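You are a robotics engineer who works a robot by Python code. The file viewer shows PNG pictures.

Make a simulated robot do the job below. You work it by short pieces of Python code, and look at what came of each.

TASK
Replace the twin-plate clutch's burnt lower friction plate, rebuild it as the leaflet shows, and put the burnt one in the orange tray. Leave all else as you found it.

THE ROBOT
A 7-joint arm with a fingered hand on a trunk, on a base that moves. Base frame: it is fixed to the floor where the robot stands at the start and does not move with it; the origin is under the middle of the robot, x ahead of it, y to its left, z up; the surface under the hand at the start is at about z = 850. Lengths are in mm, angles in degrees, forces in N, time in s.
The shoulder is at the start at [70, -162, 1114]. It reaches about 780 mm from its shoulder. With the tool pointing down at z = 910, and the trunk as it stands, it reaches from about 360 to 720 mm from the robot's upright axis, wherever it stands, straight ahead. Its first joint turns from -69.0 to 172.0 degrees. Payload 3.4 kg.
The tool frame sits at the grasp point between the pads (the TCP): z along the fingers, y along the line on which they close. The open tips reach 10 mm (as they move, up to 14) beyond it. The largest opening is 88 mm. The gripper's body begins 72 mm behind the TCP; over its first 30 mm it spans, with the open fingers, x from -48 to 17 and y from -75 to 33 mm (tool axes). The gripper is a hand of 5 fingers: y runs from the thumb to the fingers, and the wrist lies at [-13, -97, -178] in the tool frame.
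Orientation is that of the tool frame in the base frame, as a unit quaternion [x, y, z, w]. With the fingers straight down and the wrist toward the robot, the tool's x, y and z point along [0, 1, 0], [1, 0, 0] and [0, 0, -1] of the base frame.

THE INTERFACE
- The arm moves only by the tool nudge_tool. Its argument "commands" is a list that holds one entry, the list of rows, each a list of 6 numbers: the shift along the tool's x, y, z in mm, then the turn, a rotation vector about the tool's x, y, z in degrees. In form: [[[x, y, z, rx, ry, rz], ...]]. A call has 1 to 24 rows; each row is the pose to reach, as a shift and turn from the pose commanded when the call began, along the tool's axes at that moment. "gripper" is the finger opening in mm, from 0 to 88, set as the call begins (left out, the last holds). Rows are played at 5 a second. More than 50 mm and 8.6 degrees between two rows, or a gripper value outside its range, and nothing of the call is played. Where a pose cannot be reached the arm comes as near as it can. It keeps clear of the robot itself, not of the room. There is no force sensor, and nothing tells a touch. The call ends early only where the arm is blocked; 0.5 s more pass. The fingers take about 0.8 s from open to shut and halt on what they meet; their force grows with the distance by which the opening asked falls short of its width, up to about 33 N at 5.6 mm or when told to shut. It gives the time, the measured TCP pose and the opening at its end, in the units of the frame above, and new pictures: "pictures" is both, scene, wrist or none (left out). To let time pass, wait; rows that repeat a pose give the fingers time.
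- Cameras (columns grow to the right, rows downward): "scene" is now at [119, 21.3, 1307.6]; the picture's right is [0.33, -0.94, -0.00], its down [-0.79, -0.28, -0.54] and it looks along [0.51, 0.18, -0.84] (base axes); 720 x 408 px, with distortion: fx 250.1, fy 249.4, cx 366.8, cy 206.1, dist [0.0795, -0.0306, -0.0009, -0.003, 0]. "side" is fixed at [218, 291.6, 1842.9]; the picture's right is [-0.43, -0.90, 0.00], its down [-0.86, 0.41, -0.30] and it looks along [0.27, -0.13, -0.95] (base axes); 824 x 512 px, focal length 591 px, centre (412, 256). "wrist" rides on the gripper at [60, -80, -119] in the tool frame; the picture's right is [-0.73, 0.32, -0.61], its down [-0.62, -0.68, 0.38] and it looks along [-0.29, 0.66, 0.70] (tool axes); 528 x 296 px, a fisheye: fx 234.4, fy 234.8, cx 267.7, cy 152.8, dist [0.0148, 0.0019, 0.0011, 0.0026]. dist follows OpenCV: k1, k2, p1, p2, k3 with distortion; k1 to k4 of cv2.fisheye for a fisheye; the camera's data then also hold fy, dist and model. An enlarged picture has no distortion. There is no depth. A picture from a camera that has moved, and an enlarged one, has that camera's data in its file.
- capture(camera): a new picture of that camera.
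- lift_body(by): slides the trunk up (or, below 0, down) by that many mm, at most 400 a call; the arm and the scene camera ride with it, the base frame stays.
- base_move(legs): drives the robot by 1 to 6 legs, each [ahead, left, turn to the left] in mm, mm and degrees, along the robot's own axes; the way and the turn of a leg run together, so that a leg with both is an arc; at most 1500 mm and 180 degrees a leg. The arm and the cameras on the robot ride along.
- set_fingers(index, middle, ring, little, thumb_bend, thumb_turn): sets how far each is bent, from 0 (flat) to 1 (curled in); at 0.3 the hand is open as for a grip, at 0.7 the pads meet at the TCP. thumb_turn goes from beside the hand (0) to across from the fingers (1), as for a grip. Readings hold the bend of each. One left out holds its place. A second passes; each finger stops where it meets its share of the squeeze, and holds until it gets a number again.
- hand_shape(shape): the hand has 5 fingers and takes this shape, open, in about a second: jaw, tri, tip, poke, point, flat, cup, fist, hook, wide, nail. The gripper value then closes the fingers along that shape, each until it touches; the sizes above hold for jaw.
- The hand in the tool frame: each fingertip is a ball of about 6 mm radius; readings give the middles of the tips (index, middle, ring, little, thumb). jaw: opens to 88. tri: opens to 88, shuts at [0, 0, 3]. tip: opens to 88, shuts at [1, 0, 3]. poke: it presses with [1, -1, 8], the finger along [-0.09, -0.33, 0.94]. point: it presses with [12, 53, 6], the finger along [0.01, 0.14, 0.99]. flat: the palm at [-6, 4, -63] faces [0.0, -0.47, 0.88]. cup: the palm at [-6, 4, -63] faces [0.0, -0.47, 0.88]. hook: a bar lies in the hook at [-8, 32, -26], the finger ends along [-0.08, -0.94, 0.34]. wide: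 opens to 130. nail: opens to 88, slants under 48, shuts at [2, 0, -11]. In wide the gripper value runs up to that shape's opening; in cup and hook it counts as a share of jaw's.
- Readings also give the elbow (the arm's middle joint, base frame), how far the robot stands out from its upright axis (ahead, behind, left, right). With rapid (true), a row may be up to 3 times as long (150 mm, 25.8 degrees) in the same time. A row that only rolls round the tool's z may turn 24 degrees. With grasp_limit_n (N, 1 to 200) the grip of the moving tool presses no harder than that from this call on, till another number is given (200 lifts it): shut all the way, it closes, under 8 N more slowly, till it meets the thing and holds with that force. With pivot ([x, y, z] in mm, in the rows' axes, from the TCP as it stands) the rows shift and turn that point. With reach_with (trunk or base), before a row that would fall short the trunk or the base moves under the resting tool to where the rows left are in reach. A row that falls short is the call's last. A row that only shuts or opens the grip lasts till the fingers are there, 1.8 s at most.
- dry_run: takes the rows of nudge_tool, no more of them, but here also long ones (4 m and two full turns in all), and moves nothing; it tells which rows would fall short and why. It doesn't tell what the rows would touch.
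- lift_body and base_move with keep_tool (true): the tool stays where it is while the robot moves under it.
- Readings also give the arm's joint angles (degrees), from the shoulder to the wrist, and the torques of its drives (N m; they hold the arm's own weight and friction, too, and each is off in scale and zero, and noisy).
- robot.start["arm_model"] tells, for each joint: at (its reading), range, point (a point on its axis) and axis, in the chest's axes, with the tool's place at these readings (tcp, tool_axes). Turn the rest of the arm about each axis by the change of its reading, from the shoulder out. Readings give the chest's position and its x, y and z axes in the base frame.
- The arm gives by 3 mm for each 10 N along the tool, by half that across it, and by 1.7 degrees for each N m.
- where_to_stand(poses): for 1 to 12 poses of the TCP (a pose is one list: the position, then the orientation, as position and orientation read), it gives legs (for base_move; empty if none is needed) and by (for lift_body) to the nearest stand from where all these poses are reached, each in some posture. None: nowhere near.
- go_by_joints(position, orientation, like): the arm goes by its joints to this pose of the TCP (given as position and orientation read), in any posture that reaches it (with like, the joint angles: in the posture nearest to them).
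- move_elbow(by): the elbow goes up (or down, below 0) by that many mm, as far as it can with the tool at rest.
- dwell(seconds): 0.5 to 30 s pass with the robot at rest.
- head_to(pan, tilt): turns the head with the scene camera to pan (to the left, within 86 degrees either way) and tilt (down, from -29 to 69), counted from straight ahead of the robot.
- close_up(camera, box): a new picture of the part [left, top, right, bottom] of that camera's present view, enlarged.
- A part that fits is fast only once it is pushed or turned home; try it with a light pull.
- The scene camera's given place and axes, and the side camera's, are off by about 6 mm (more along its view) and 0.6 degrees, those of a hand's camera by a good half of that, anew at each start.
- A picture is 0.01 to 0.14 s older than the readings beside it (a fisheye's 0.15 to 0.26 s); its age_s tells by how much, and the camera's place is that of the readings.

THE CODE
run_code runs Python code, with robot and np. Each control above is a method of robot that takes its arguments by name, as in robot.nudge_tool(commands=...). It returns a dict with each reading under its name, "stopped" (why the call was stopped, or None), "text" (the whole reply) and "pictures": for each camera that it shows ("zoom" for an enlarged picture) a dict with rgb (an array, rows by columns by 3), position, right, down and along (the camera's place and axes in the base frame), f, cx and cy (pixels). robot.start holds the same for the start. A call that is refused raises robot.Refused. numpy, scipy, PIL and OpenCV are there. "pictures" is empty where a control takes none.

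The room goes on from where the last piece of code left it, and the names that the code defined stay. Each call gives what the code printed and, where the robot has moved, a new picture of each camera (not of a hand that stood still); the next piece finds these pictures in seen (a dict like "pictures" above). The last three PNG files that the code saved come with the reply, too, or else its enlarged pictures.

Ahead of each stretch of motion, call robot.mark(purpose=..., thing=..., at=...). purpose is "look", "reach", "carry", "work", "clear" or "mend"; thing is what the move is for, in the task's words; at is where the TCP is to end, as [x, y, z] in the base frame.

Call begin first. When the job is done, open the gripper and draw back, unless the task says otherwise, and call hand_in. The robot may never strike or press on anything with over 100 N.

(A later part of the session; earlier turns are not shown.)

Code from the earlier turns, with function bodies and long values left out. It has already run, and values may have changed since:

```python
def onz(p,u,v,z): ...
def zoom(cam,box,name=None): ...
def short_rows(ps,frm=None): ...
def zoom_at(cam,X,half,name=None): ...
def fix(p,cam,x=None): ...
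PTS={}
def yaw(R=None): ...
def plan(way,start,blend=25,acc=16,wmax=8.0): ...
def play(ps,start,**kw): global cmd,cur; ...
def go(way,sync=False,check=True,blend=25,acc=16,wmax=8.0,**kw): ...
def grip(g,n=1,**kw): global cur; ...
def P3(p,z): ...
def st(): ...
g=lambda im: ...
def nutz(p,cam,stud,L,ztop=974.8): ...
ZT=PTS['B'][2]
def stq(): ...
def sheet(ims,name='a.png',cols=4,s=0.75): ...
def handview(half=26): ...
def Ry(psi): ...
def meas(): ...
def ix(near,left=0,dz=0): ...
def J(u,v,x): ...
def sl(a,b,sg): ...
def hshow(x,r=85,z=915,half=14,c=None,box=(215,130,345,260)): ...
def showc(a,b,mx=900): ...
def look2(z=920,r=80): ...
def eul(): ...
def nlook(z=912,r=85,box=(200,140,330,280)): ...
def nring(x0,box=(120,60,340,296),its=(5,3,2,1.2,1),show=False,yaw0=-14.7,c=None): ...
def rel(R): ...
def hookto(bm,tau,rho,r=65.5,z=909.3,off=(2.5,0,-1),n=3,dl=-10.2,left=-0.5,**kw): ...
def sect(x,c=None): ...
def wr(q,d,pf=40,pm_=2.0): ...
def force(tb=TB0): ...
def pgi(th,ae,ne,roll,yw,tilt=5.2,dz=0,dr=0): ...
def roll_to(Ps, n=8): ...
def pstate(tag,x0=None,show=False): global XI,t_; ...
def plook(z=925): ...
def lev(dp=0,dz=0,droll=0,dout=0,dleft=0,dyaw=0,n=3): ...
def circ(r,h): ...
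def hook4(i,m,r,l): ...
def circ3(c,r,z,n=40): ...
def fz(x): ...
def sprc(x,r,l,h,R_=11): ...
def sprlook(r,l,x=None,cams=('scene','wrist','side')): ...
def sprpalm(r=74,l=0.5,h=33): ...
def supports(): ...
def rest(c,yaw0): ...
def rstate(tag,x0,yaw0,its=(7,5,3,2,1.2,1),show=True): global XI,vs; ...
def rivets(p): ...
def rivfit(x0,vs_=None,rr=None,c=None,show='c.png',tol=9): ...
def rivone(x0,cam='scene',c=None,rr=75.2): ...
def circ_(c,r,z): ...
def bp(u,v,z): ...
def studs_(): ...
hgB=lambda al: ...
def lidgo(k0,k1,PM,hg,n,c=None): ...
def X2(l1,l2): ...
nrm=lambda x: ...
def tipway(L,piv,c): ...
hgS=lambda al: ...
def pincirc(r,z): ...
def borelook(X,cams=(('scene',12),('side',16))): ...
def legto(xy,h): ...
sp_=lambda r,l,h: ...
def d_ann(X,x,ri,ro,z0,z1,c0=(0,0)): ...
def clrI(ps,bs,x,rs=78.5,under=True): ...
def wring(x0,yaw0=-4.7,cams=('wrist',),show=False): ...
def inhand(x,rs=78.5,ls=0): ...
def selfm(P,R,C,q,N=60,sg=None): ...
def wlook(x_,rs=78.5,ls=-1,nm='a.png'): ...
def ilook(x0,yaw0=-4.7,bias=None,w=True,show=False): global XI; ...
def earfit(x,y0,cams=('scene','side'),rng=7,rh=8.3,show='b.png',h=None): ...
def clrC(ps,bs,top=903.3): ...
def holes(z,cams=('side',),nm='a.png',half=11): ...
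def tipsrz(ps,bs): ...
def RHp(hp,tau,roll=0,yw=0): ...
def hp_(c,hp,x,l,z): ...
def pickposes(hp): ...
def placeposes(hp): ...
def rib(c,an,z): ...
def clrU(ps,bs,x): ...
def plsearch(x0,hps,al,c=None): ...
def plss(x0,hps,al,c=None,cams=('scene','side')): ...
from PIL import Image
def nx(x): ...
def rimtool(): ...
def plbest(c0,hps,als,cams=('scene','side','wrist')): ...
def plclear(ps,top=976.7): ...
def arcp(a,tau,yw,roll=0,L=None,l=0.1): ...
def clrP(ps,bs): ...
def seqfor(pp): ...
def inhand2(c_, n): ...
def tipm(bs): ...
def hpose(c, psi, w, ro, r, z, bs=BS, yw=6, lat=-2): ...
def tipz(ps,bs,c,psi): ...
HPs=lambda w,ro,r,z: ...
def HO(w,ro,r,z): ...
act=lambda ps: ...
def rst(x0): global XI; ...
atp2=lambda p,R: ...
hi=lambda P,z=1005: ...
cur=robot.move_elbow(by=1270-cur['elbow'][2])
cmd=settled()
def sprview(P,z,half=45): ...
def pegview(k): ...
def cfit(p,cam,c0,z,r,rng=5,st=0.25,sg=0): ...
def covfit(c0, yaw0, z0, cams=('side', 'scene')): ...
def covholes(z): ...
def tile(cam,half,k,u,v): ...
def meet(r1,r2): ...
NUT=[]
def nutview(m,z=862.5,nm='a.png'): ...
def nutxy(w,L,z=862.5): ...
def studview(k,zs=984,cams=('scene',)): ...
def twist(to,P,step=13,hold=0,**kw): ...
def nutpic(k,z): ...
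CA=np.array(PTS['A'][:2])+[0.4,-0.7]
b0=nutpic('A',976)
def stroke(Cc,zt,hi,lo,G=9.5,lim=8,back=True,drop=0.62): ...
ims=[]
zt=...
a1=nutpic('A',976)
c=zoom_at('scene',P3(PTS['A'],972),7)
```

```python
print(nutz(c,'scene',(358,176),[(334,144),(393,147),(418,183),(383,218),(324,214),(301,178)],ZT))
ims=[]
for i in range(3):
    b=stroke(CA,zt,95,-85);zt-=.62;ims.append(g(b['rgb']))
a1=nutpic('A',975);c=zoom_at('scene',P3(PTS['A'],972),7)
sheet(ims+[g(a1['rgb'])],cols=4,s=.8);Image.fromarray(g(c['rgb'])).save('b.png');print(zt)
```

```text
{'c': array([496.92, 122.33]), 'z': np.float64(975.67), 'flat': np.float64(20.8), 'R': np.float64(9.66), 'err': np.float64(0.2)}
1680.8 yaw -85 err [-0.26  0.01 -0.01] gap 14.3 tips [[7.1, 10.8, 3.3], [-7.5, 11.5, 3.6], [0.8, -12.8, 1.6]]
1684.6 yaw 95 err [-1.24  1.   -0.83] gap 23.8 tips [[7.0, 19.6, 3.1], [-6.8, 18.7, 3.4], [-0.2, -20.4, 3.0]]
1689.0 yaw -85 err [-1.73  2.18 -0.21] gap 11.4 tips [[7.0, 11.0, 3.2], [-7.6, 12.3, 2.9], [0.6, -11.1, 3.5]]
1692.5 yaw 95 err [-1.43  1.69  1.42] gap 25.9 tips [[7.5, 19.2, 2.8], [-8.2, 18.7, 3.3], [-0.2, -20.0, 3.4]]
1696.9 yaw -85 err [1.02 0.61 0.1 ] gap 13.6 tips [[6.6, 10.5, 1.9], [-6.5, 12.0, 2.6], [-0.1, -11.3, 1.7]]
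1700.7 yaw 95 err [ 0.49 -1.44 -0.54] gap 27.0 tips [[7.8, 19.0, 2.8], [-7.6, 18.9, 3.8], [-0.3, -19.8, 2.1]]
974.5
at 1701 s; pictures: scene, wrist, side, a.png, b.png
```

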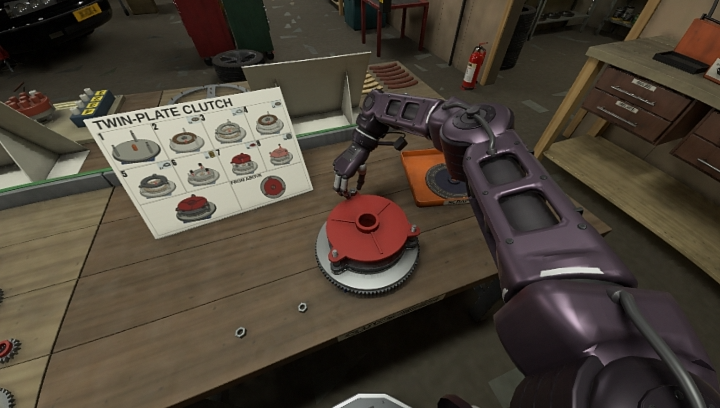

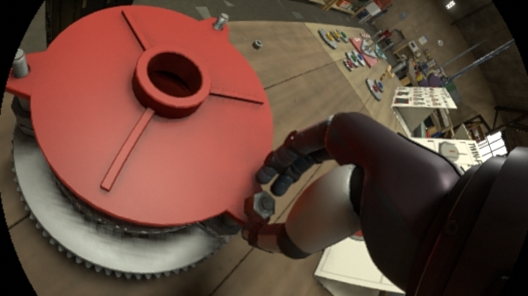

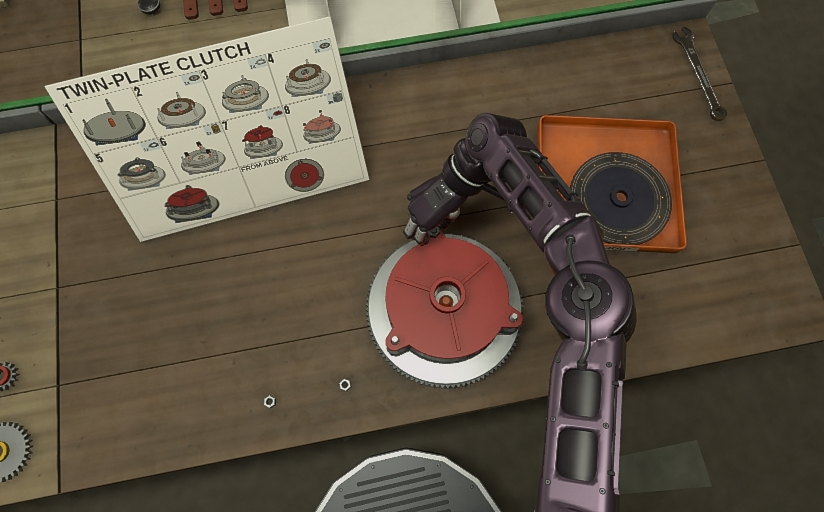

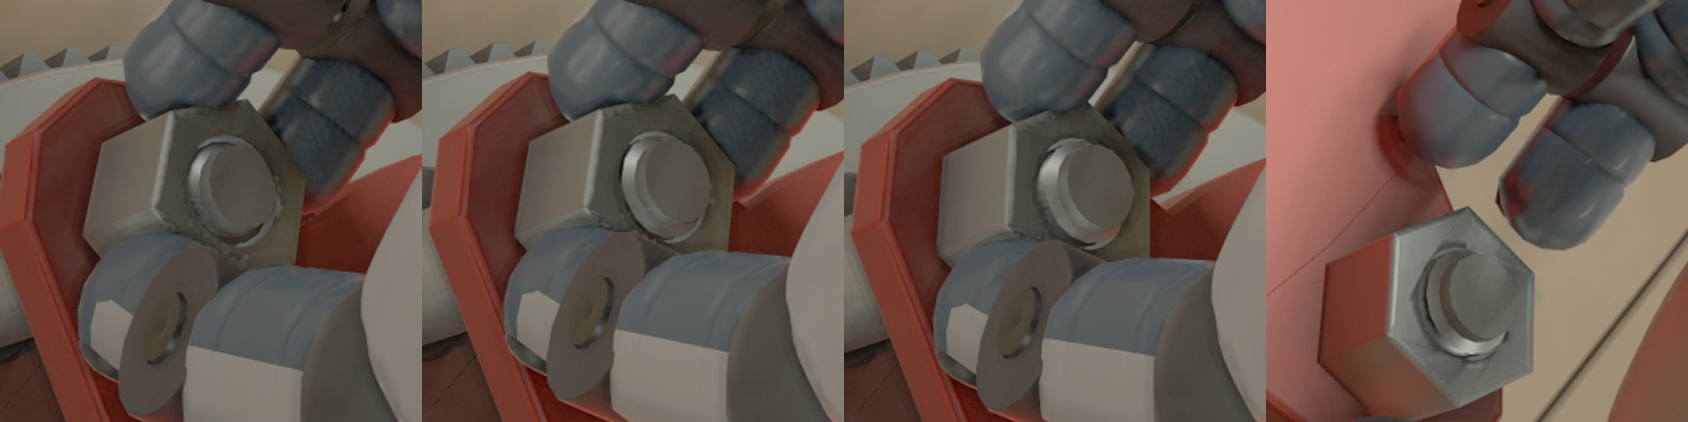

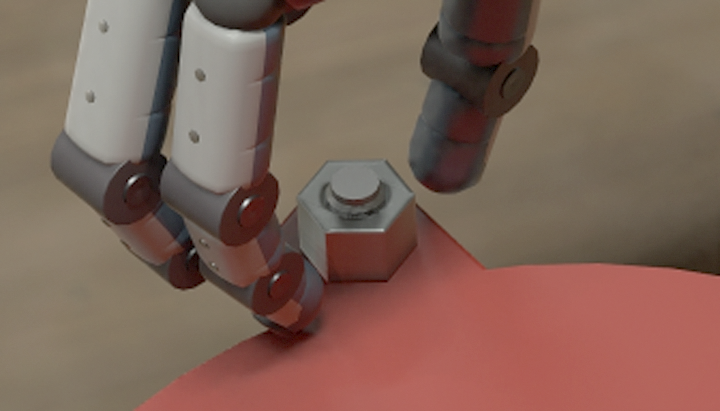

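```python
print(nutz(c,'scene',(355,183),[(326,160),(386,160),(414,196),(387,230),(326,232),(298,195)],ZT))
f_=lambda L:[((u-1267)/.8,v/.8) for u,v in L]
print(nutz(a1,'wrist',f_([(1482,294)])[0],f_([(1393,235),(1468,207),(1533,273),(1533,370),(1456,404),(1389,334)]),ZT))
twist(50,P3(CA,972.6),hold=2,step=9,gripper=9.5,grasp_limit_n=8);b1=handview()
c=zoom_at('scene',P3(PTS['A'],972),7)
sheet([g(b1['rgb'])],cols=1,s=1);Image.fromarray(g(c['rgb'])).save('b.png');print(cur['joint torques'])
```

```text
{'c': array([496.72, 122.7 ]), 'z': np.float64(973.86), 'flat': np.float64(25.8), 'R': np.float64(9.68), 'err': np.float64(0.45)}
{'c': array([495.99, 118.62]), 'z': np.float64(973.7), 'flat': np.float64(25.7), 'R': np.float64(9.67), 'err': np.float64(0.29)}
1703.3 yaw 50 err [ 0.18 -0.66 -1.33] gap 12.0 tips [[8.1, 10.8, 3.0], [-8.4, 9.9, 1.3], [-3.2, -11.9, 1.9]]
[13.18, -2.15, 6.2, 0.44, 0.95, -0.01, 0.18]
at 1703 s; pictures: scene, wrist, side, a.png, b.png
```

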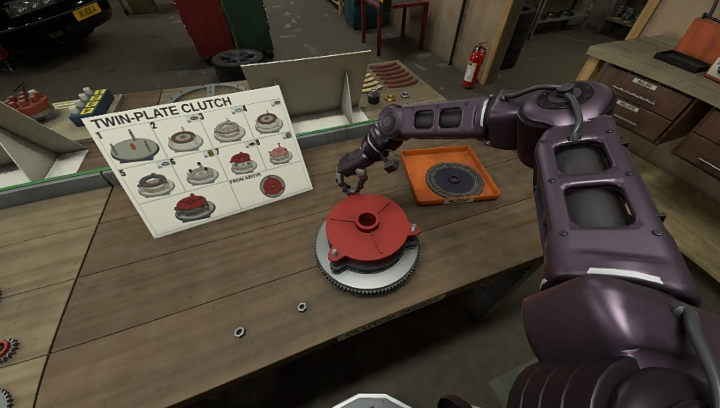

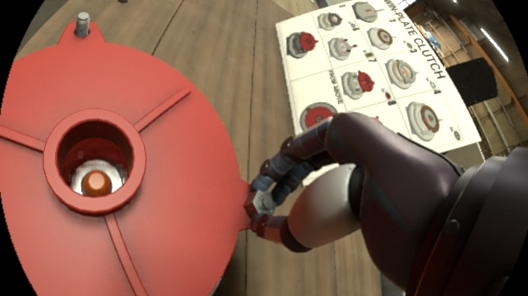

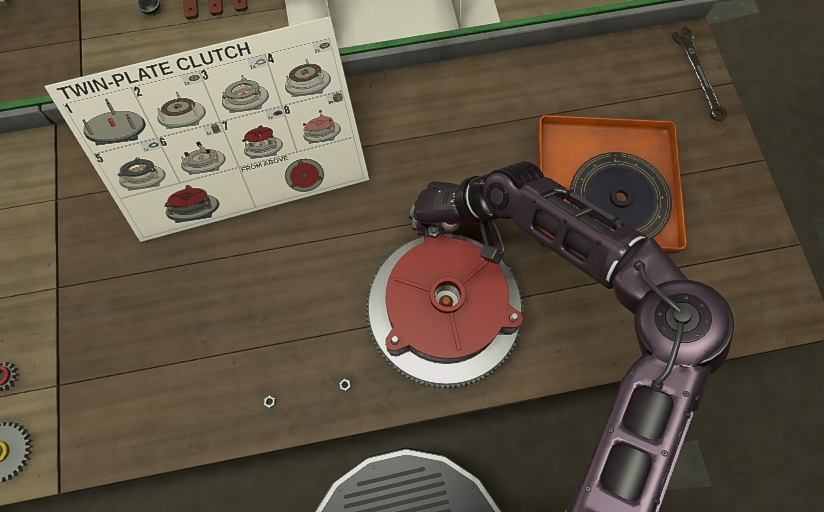

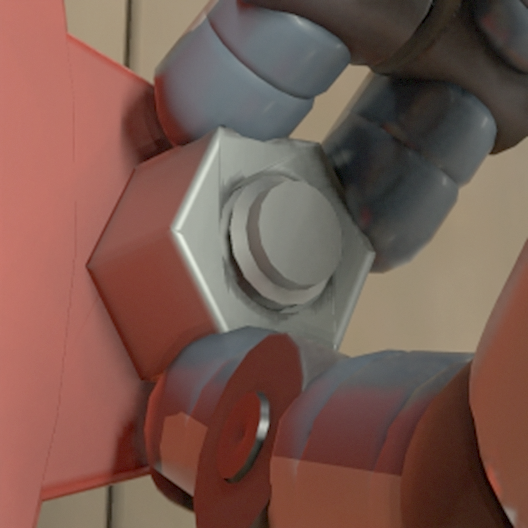

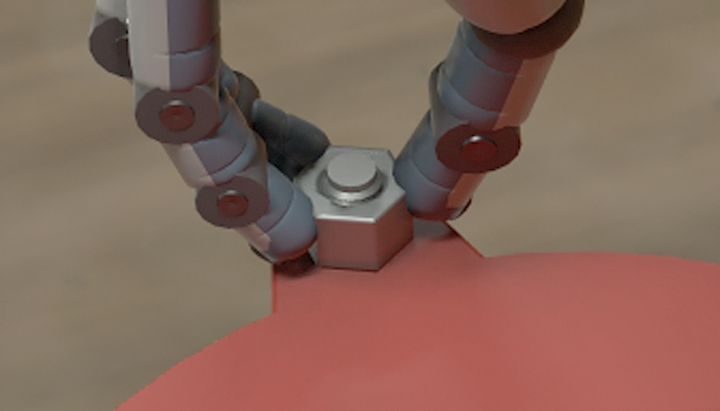

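```python
print(nutz(c,'scene',(352,170),[(331,146),(388,149),(376,221),(316,217)],ZT))
print(nutz(b1,'wrist',(298,232),[(221,128),(320,143),(374,252),(174,231)],ZT))
twist(30,P3(CA,972.8),hold=2,step=5,gripper=7.5,grasp_limit_n=15);b1=handview()
c=zoom_at('scene',P3(PTS['A'],972),7)
sheet([g(b1['rgb'])],cols=1,s=1);Image.fromarray(g(c['rgb'])).save('b.png');print(cur['joint torques'])
```

```text
{'c': array([496.78, 122.63]), 'z': np.float64(973.74), 'flat': np.float64(19.4), 'R': np.float64(9.71), 'err': np.float64(0.11)}
{'c': array([494.24, 121.11]), 'z': np.float64(974.14), 'flat': np.float64(18.1), 'R': np.float64(9.49), 'err': np.float64(0.2)}
1705.3 yaw 30 err [0.53 0.35 0.28] gap 8.9 tips [[7.1, 10.1, 2.6], [-8.0, 9.0, 1.8], [-2.6, -12.7, 1.5]]
[10.82, -3.83, 6.49, 1.09, 1.05, 0.51, 0.21]
at 1705 s; pictures: scene, wrist, side, a.png, b.png
```

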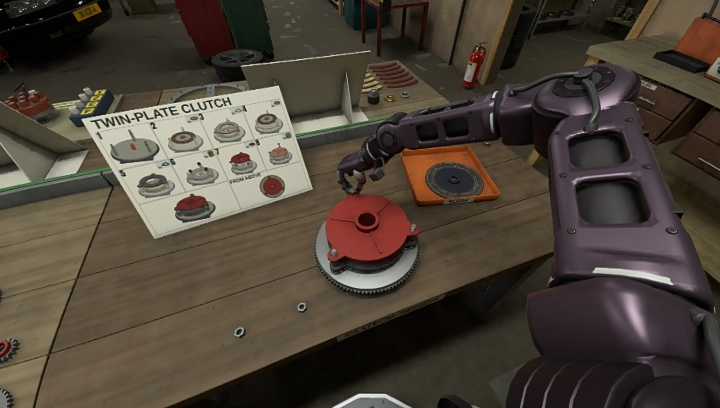

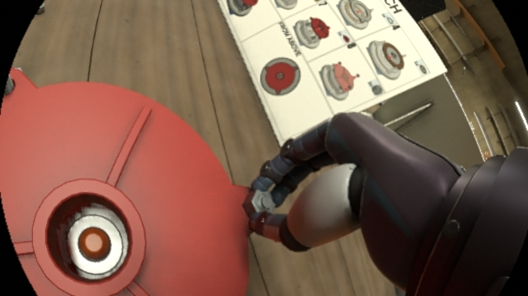

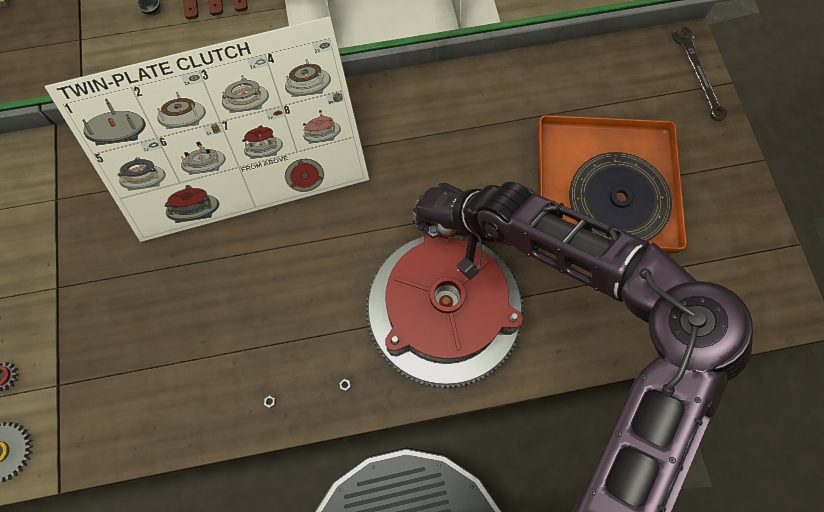

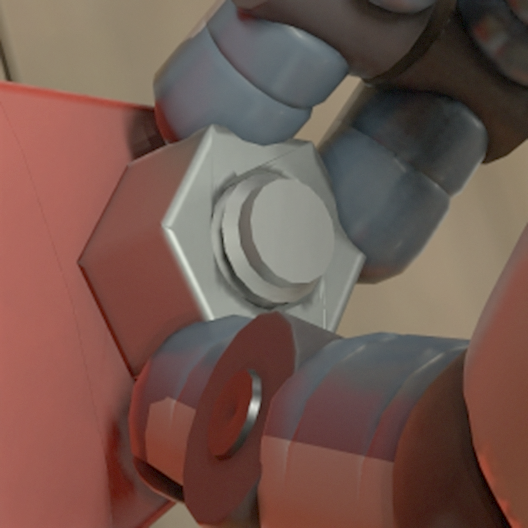

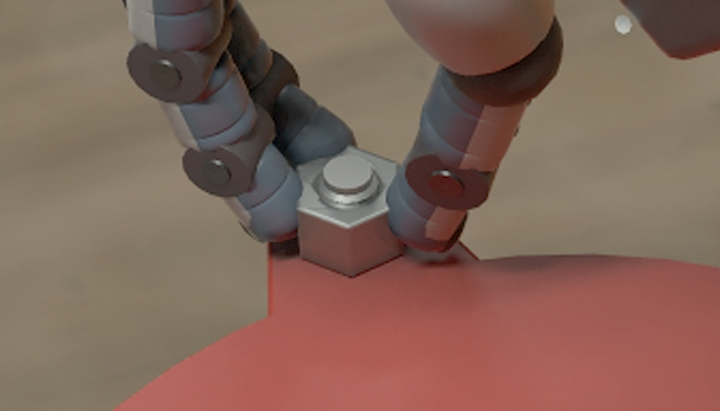

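```python
print(CA,PTS,ZT,NUT)
print(meas(),cmd)
```

```text
[496.25 122.28] {'A': array([495.85, 122.98, 976.72]), 'B': array([320.18,  75.08, 976.71]), 'C': array([366.41, 251.13, 976.73]), 'r0': array([754.99, -44.49, 855.42]), 'r1': array([721.43, -65.08, 855.41]), 'r10': array([772.97,  29.47, 855.48]), 'r11': array([773.9 ,  -9.9 , 855.45]), 'r2': array([681.99, -66.09, 855.41]), 'r3': array([647.36, -47.23, 855.47]), 'r4': array([626.81, -13.6 , 855.49]), 'r5': array([625.89,  25.79, 855.52]), 'r6': array([644.73,  60.42, 855.57]), 'r7': array([678.32,  80.96, 855.6 ]), 'r8': array([717.81,  81.97, 855.56]), 'r9': array([752.34,  63.12, 855.54])} 976.7069121974389 [(array([497.36, 307.89]), np.float64(51.029396555122005)), (array([381.67, 472.31]), np.float64(6.766866474926349)), (array([353.36, 351.18]), np.float64(16.761980415533273))]
(array([495.94, 122.17, 972.64]), array([[-0.5 ,  0.87,  0.  ],
       [ 0.87,  0.5 ,  0.01],
       [ 0.  ,  0.01, -1.  ]])) (array([496.25, 122.28, 972.8 ]), array([[-0.5 ,  0.87,  0.  ],
       [ 0.87,  0.5 ,  0.  ],
       [ 0.  ,  0.  , -1.  ]]))
at 1705 s; pictures: none, as the robot has not moved
```

```python
w0=nutpic('A',973)
from PIL import Image
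Image.fromarray(g(w0['rgb'])).save('a.png')
c0=zoom_at('scene',P3(PTS['A'],972),7)
Image.fromarray(g(c0['rgb'])).save('b.png')
print(cur['joint torques'],cur['finger_gap'],cur['fingertips'])
```

```text
[10.82, -3.83, 6.49, 1.09, 1.05, 0.51, 0.21] 8.9 [[7.1, 10.1, 2.6], [-8.0, 9.0, 1.8], [-21.6, -4.0, -54.4], [-31.2, -3.9, -59.8], [-2.6, -12.7, 1.5]]
at 1705 s; pictures: a.png, b.png
```

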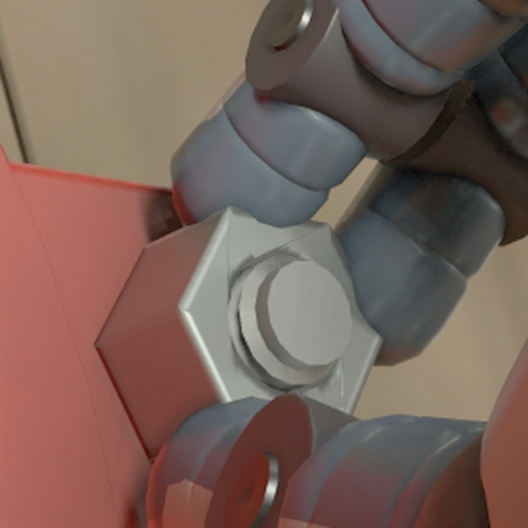

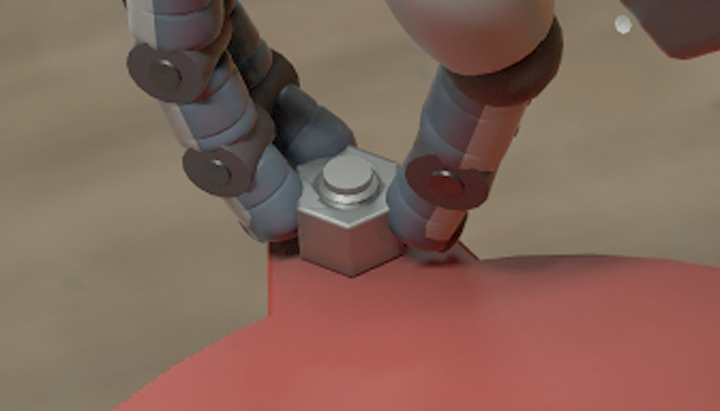

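```python
robot.mark(purpose='work',thing='nut on the far stud',at=[CA[0],CA[1],972.8])
twist(0,P3(CA,972.8),step=6,gripper=7.0,grasp_limit_n=18)
st()
w1=nutpic('A',973)
Image.fromarray(g(w1['rgb'])).save('a.png')
c1=zoom_at('scene',P3(PTS['A'],972),7)
Image.fromarray(g(c1['rgb'])).save('b.png')
print(cur['joint torques'],cur['finger_gap'],cur['fingertips'])
```

```text
1707.0 yaw 0 err [-1.69 -0.83  0.53] gap 8.6 tips [[7.5, 9.4, 3.2], [-7.6, 9.3, 2.8], [-5.0, -10.6, 2.0]]
t 1707.0 tcp [494.56 121.45 973.33] yaw 0.3 tilt [0.17 0.27] err [-1.69 -0.83  0.53] (end [-1.95 -1.18 -0.8 ] ) gap 8.6 q [101.9, 47.3, -120.7, 100.8, 60.6, -41.0, 57.6] tq [11.25, -4.31, 7.1, 1.27, 0.55, 1.12, 0.27]
[11.25, -4.31, 7.1, 1.27, 0.55, 1.12, 0.27] 8.6 [[7.5, 9.4, 3.2], [-7.6, 9.3, 2.8], [-21.6, -4.0, -54.4], [-31.2, -3.9, -59.8], [-5.0, -10.6, 2.0]]
at 1707 s; pictures: scene, wrist, side, a.png, b.png
```

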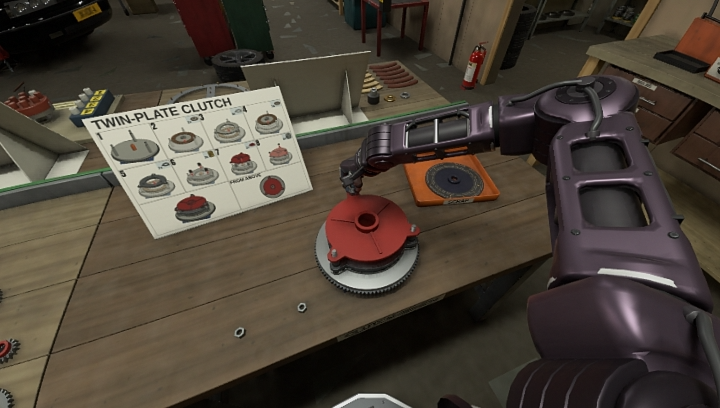

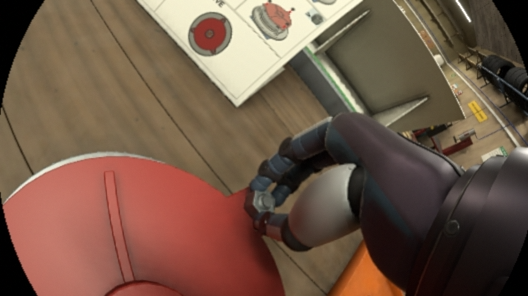

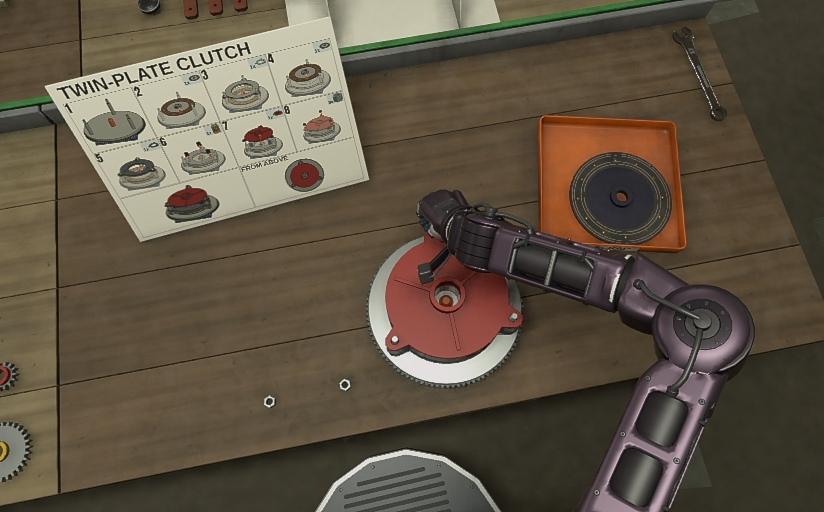

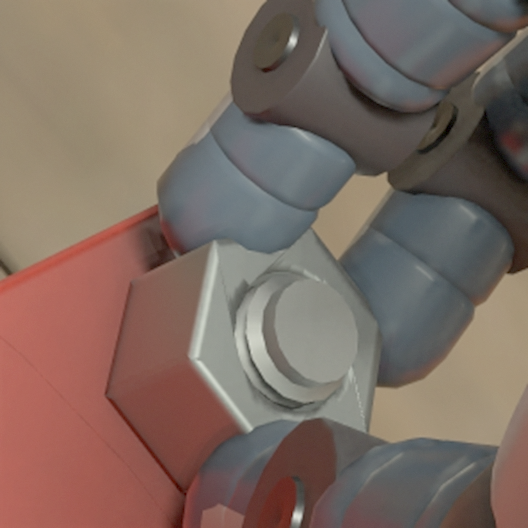

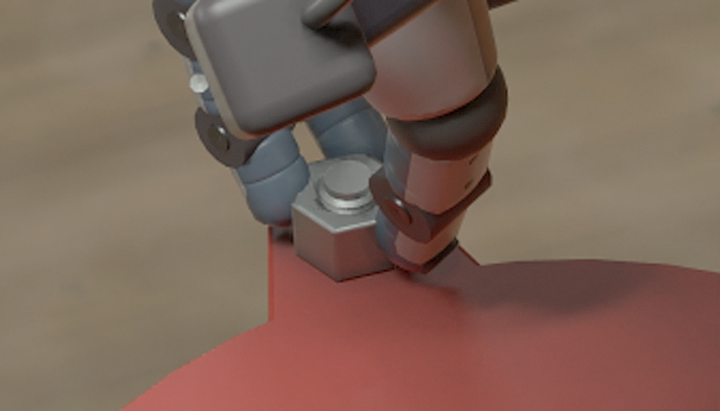

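```python
print(nutz(w0,'wrist',(308,314),[(184,309),(229,209),(330,223),(383,338)],ZT))
print(nutz(w1,'wrist',(316,328),[(194,355),(214,241),(313,229),(380,326),(255,432)],ZT))
z=zoom('side',[290,85,350,150]);Image.fromarray(g(z['rgb'])).save('a.png')
z=zoom('scene',[255,125,305,175]);Image.fromarray(g(z['rgb'])).save('b.png')
```

```text
{'c': array([495.44, 122.93]), 'z': np.float64(973.98), 'flat': np.float64(57.3), 'R': np.float64(9.68), 'err': np.float64(0.21)}
{'c': array([495.02, 121.96]), 'z': np.float64(973.19), 'flat': np.float64(39.2), 'R': np.float64(9.31), 'err': np.float64(1.25)}
at 1707 s; pictures: a.png, b.png
```

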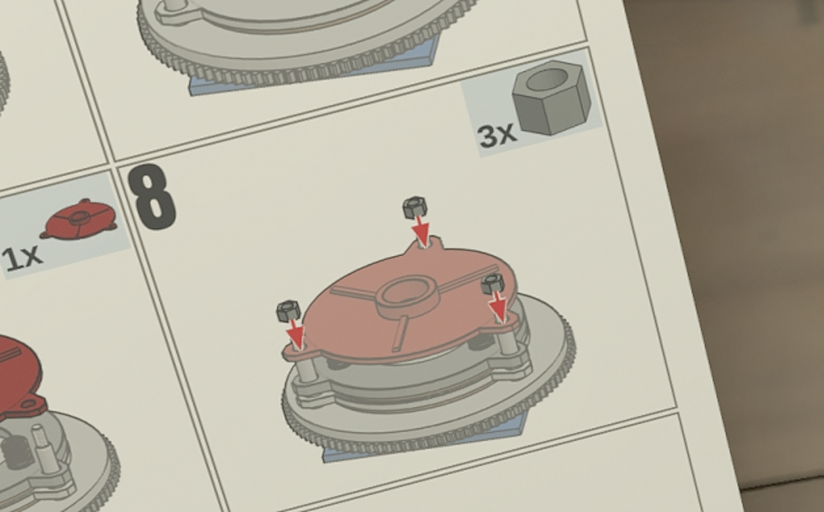

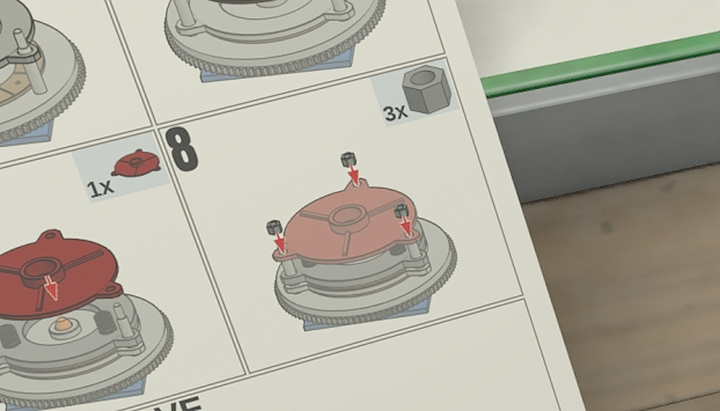

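```python
twist(-30,P3(CA,972.8),step=6,gripper=6.0,grasp_limit_n=22)
st()
w2=nutpic('A',973)
Image.fromarray(g(w2['rgb'])).save('a.png')
c2=zoom_at('scene',P3(PTS['A'],972),7)
Image.fromarray(g(c2['rgb'])).save('b.png')
print(cur['joint torques'],cur['finger_gap'],cur['fingertips'])
```

```text
1708.8 yaw -29 err [-0.23 -1.15 -0.41] gap 8.3 tips [[7.5, 9.4, 3.2], [-9.0, 8.8, 3.3], [-6.7, -9.8, 0.5]]
t 1708.8 tcp [496.02 121.14 972.39] yaw -29.4 tilt [0.16 0.18] err [-0.23 -1.15 -0.41] (end [-2.15 -0.78 -1.1 ] ) gap 8.3 q [100.5, 41.4, -117.8, 102.8, 52.9, -63.7, 92.3] tq [12.39, -4.0, 7.22, 0.54, -0.13, 0.77, 0.28]
[12.39, -4.0, 7.22, 0.54, -0.13, 0.77, 0.28] 8.3 [[7.5, 9.4, 3.2], [-9.0, 8.8, 3.3], [-21.6, -4.0, -54.4], [-31.2, -3.9, -59.8], [-6.7, -9.8, 0.5]]
at 1709 s; pictures: scene, wrist, side, a.png, b.png
```

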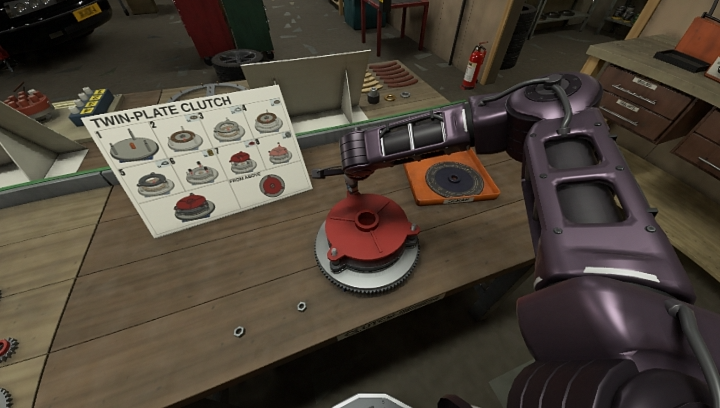

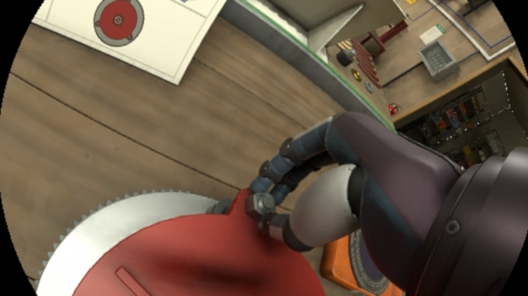

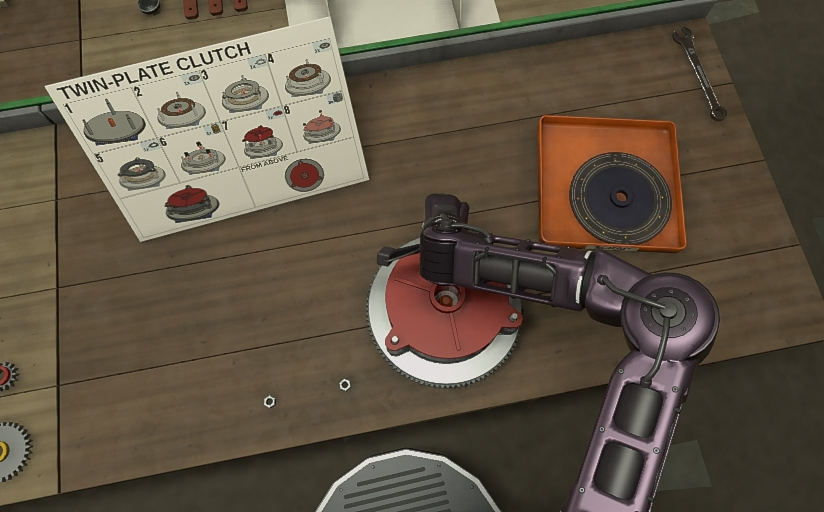

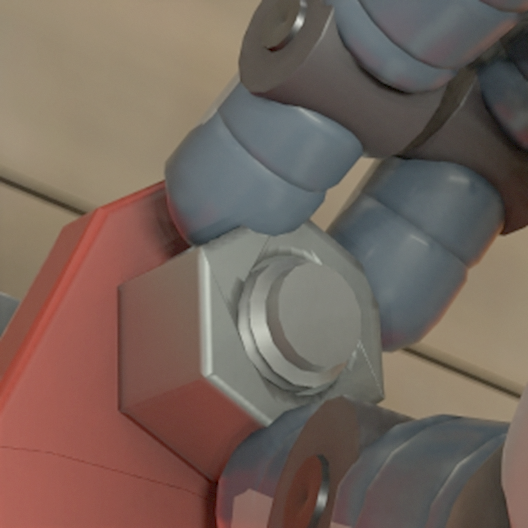

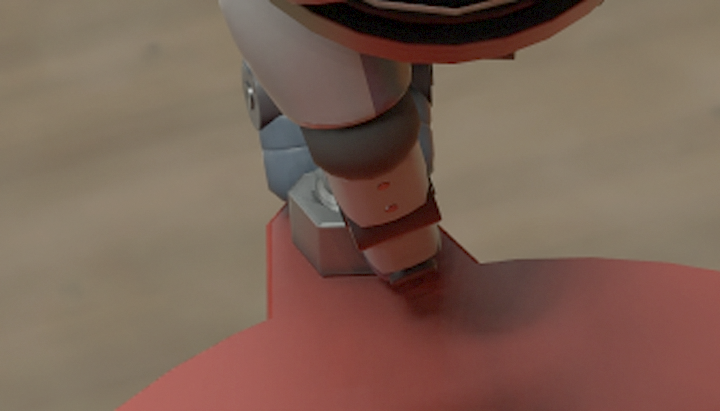

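```python
print(nutz(w2,'wrist',(323,319),[(206,372),(200,248),(384,397),(268,420)],ZT))
print(nutz(w2,'wrist',(323,319),[(206,372),(200,248),(384,397)],ZT))
print(nutz(w1,'wrist',(316,328),[(194,355),(214,241),(380,326)],ZT))
for nm,c,L in (('c0',c0,[(354,274),(302,257)]),('c1',c1,[(339,280),(295,251)]),('c2',c2,[(322,275),(291,241)])):
    q_=fix(c,'scene');print(nm,[onz(q_,u,v,962)[:2].round(1) for u,v in L])
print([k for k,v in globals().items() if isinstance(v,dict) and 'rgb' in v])
```

```text
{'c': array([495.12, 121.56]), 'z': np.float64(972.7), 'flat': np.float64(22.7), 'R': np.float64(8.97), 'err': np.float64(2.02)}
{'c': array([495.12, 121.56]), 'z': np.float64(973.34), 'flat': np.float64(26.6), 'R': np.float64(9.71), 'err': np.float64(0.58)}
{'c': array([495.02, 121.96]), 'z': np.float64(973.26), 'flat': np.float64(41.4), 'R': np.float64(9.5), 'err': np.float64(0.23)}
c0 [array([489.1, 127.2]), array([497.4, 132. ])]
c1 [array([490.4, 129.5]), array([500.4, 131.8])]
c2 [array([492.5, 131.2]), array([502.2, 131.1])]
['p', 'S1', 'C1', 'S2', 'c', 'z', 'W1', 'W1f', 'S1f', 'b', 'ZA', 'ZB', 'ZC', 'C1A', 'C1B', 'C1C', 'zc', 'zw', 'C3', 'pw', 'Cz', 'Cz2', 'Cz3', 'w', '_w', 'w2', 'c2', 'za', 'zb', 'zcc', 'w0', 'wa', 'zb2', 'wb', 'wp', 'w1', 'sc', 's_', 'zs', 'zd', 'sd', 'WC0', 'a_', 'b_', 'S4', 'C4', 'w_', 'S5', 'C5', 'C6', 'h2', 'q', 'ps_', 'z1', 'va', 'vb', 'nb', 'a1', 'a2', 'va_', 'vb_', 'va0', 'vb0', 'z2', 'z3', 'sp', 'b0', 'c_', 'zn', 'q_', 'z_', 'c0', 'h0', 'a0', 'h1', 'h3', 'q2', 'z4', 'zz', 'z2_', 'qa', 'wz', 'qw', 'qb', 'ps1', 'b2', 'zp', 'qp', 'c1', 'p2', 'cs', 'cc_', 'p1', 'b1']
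at 1709 s; pictures: none, as the robot has not moved
```

```python
twist(-75,P3(CA,972.8),step=7,gripper=3.0,grasp_limit_n=32)
st()
w3=nutpic('A',973)
Image.fromarray(g(w3['rgb'])).save('a.png')
c3=zoom_at('scene',P3(PTS['A'],972),7)
Image.fromarray(g(c3['rgb'])).save('b.png')
print(cur['joint torques'],cur['finger_gap'],cur['fingertips'])
```

```text
1710.9 yaw -75 err [ 0.97 -6.57  5.32] gap 2.1 tips [[8.4, 10.3, 4.0], [-6.3, 3.8, 2.3], [4.9, 4.1, -1.0]]
t 1710.9 tcp [497.21 115.72 978.12] yaw -75.1 tilt [ 0.74 -0.44] err [ 0.97 -6.57  5.32] (end [ 1.25 -6.38  5.6 ] ) gap 2.1 q [109.6, 21.2, -134.2, 89.2, 78.0, -76.4, 130.4] tq [5.24, -6.39, 5.3, 3.73, 3.02, 1.89, -0.38]
[5.24, -6.39, 5.3, 3.73, 3.02, 1.89, -0.38] 2.1 [[8.4, 10.3, 4.0], [-6.3, 3.8, 2.3], [-20.8, -5.8, -45.4], [-30.4, -7.0, -52.7], [4.9, 4.1, -1.0]]
at 1711 s; pictures: scene, wrist, side, a.png, b.png
```

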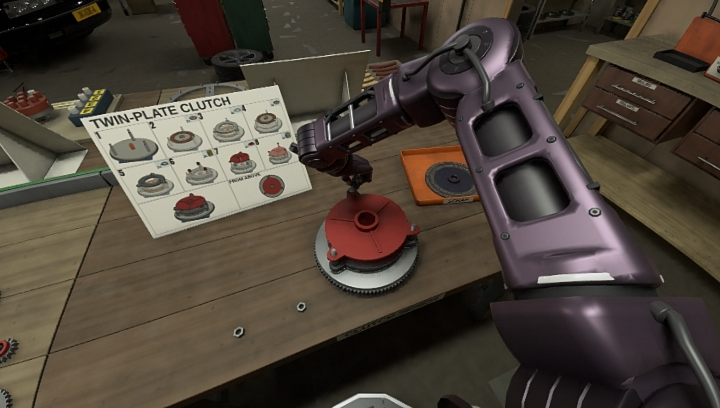

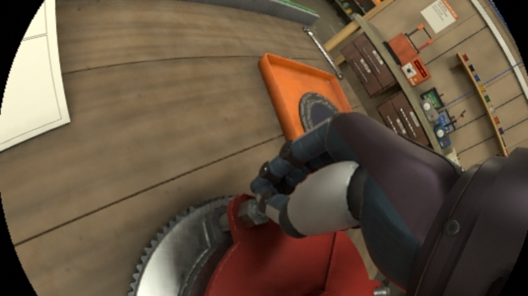

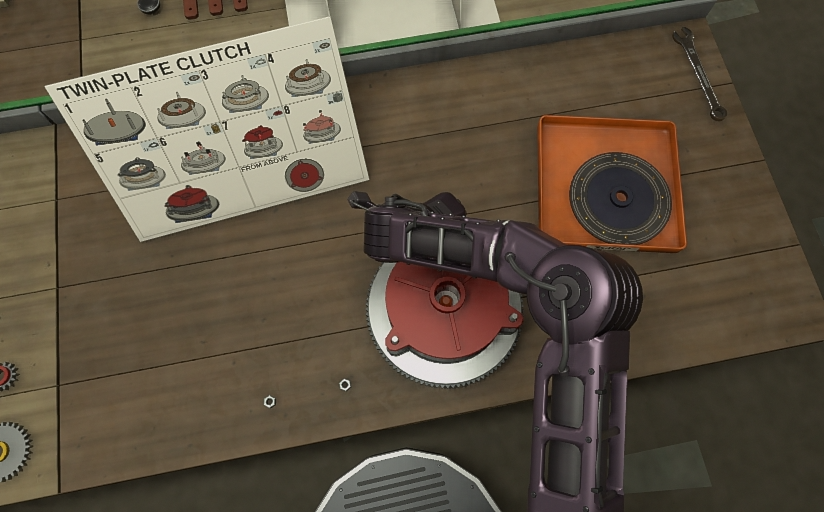

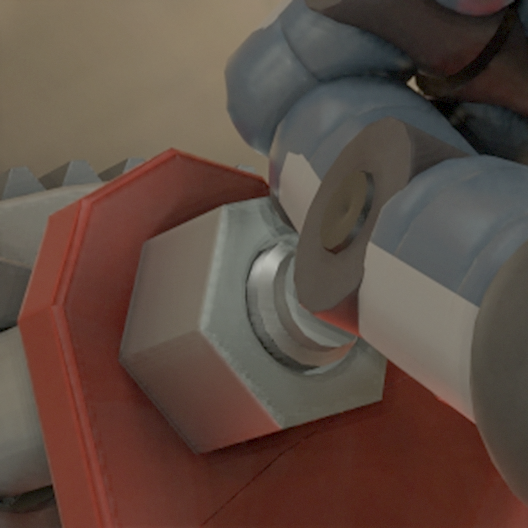

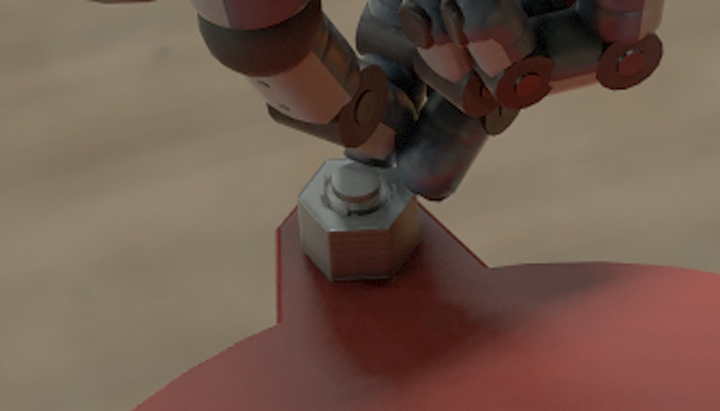

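```python
m,psi=NUT[2];m=np.array(m);psi=float(psi)
way=[(P3(CA+[0,-3],1003),Ry(-72),16,12),(P3(CA+[-25,55],1030),Ry(-45),40,35),(P3(m+[5,-25],1015),Ry(psi-8),40,35),(P3(m,915),Ry(psi),30,10),(P3(m,884),Ry(psi),12)]
ps=plan(way,cmd,25,16,8.0);print(len(ps))
print(short_rows(ps[::int(np.ceil(len(ps)/23))]+[ps[-1]],cmd))
print(cur.keys());print(cur.get('elbow'))
```

```text
20
([], 'every row is in reach\nfingertips at the last pose, as now bent (base frame): [[359.0, 363.0, 880.0], [358.0, 346.0, 882.0], [352.0, 330.0, 930.0], [354.0, 321.0, 936.0], [354.0, 357.0, 885.0]]')
dict_keys(['stopped', 'text', 'time', 'position', 'orientation', 'finger_gap', 'shape', 'bend', 'fingertips', 'joint angles', 'joint torques', 'elbow', "joints allow a turn about the tool's z of", 'trunk travel left (down, up)', 'robot x, y, heading', 'stands out', 'chest position', 'chest axes', 'head pan, tilt', 'pictures'])
[273.4, 89.8, 1293.4]
at 1711 s; pictures: scene, wrist, side
```

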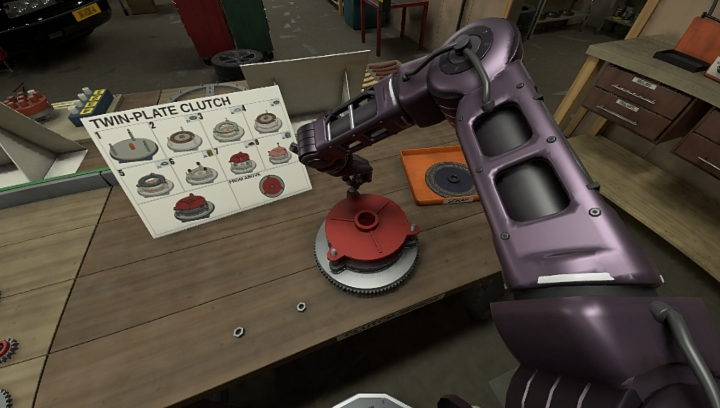

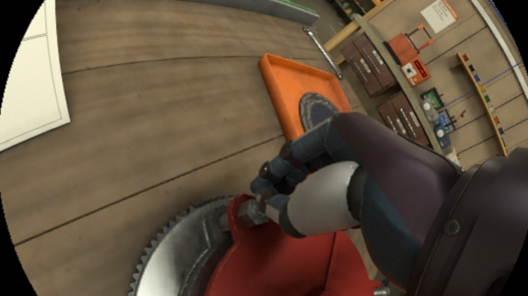

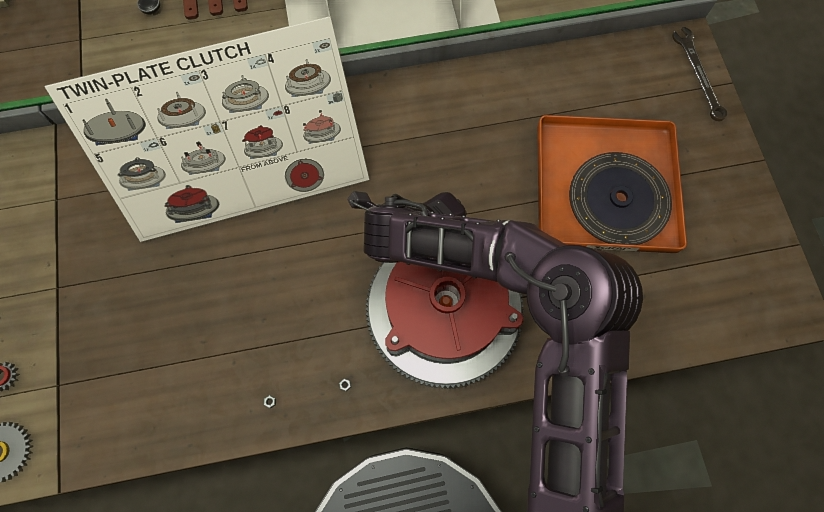

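```python
robot.mark(purpose='reach',thing='second nut',at=[m[0],m[1],862])
go(way,gripper=30,grasp_limit_n=8)
w=nutview(m)
c=zoom_at('scene',P3(PTS['A'],972),7);Image.fromarray(g(c['rgb'])).save('b.png');cA=c
print(cur['elbow'],cur['fingertips'])
```

```text
t 1715.5 tcp [352.83 350.86 883.5 ] yaw 16.6 tilt [-0.22 -0.14] err [-0.53 -0.33 -0.5 ] (end [-2.16 -0.18 -0.6 ] ) gap 30.6 q [91.3, 19.8, -130.1, 129.0, 21.9, -63.9, 106.8] tq [10.76, -0.85, 4.58, 0.62, -0.36, -0.1, -0.07]
[-1.34 -0.26 -0.55]
[285.6, 95.9, 1205.3] [[6.9, 21.9, 3.1], [-7.1, 20.3, 3.3], [-20.8, -5.8, -45.4], [-30.4, -7.0, -52.7], [0.1, -22.0, 3.3]]
at 1715 s; pictures: scene, wrist, side, a.png, b.png
```

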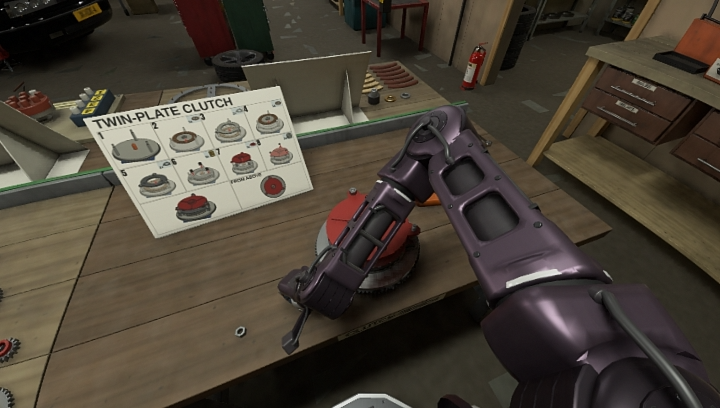

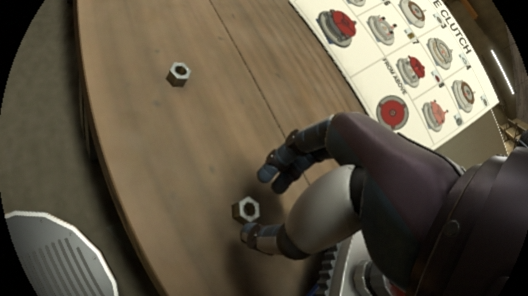

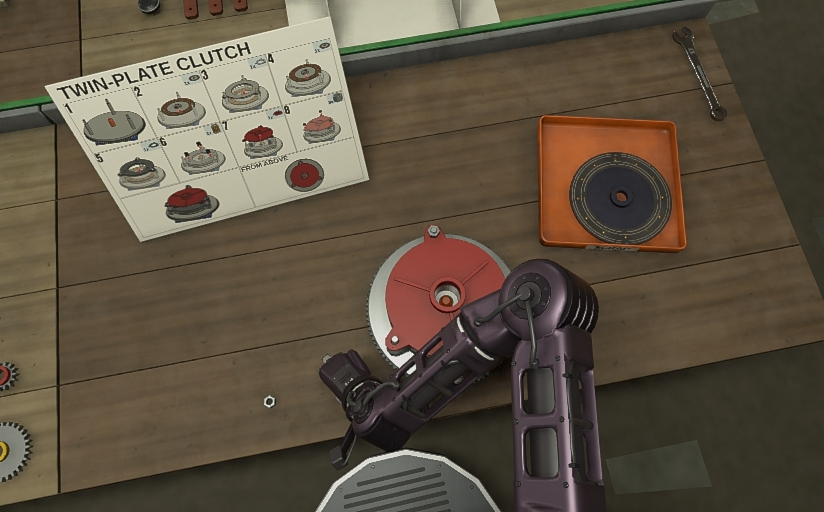

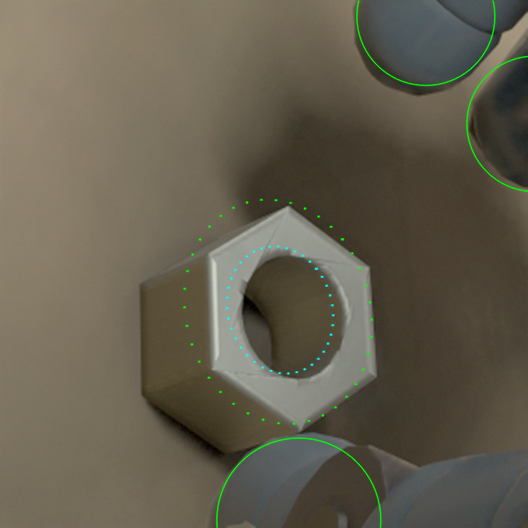

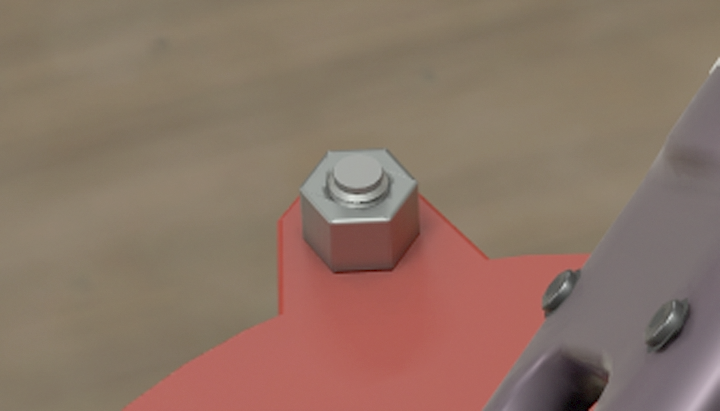

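```python
print(nutz(cA,'scene',(358,171),[(329,151),(386,149),(418,181),(392,219),(330,222),(299,189)],ZT))
m2,fl2=nutxy(w,[(289,206),(369,267),(376,375),(301,432),(214,368),(209,256)])
print(meas()[0],cmd[0])
```

```text
{'c': array([496.85, 122.46]), 'z': np.float64(973.5), 'flat': np.float64(29.0), 'R': np.float64(9.72), 'err': np.float64(0.23)}
[354.  349.8] 16.5 9.72
[352.01 350.93 883.45] [353.36 351.18 884.  ]
at 1715 s; pictures: none, as the robot has not moved
```

```python
go([(P3(m2+[0.9,0.0],862.3),Ry(fl2),9)])
grip(9,2,grasp_limit_n=8)
w=nutview(m2)
```

```text
t 1716.5 tcp [353.64 349.39 861.05] yaw 16.7 tilt [-0.31 -0.14] err [-1.25 -0.41 -1.25] (end [-2.09 -0.4  -1.1 ] ) gap 30.6 q [85.6, 21.4, -128.4, 125.9, 19.1, -64.0, 103.3] tq [10.85, -1.28, 4.8, 0.99, -0.24, -0.22, 0.03]
t 1718.2 tcp [353.52 349.42 861.2 ] yaw 16.7 tilt [-0.28 -0.13] err [-1.37 -0.38 -1.1 ] (end [-2.19 -0.3  -1.  ] ) gap 13.8 q [85.6, 21.4, -128.4, 126.0, 19.0, -64.0, 103.4] tq [10.61, -0.46, 4.39, 0.94, -0.32, -0.14, 0.03]
tips [[6.3, 11.9, 2.6], [-7.3, 12.0, 2.4], [-21.1, -5.8, -51.5], [-30.3, -6.7, -55.9], [0.4, -11.5, 1.9]]
[-1.78 -0.34 -1.05]
at 1718 s; pictures: scene, wrist, side, a.png
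```

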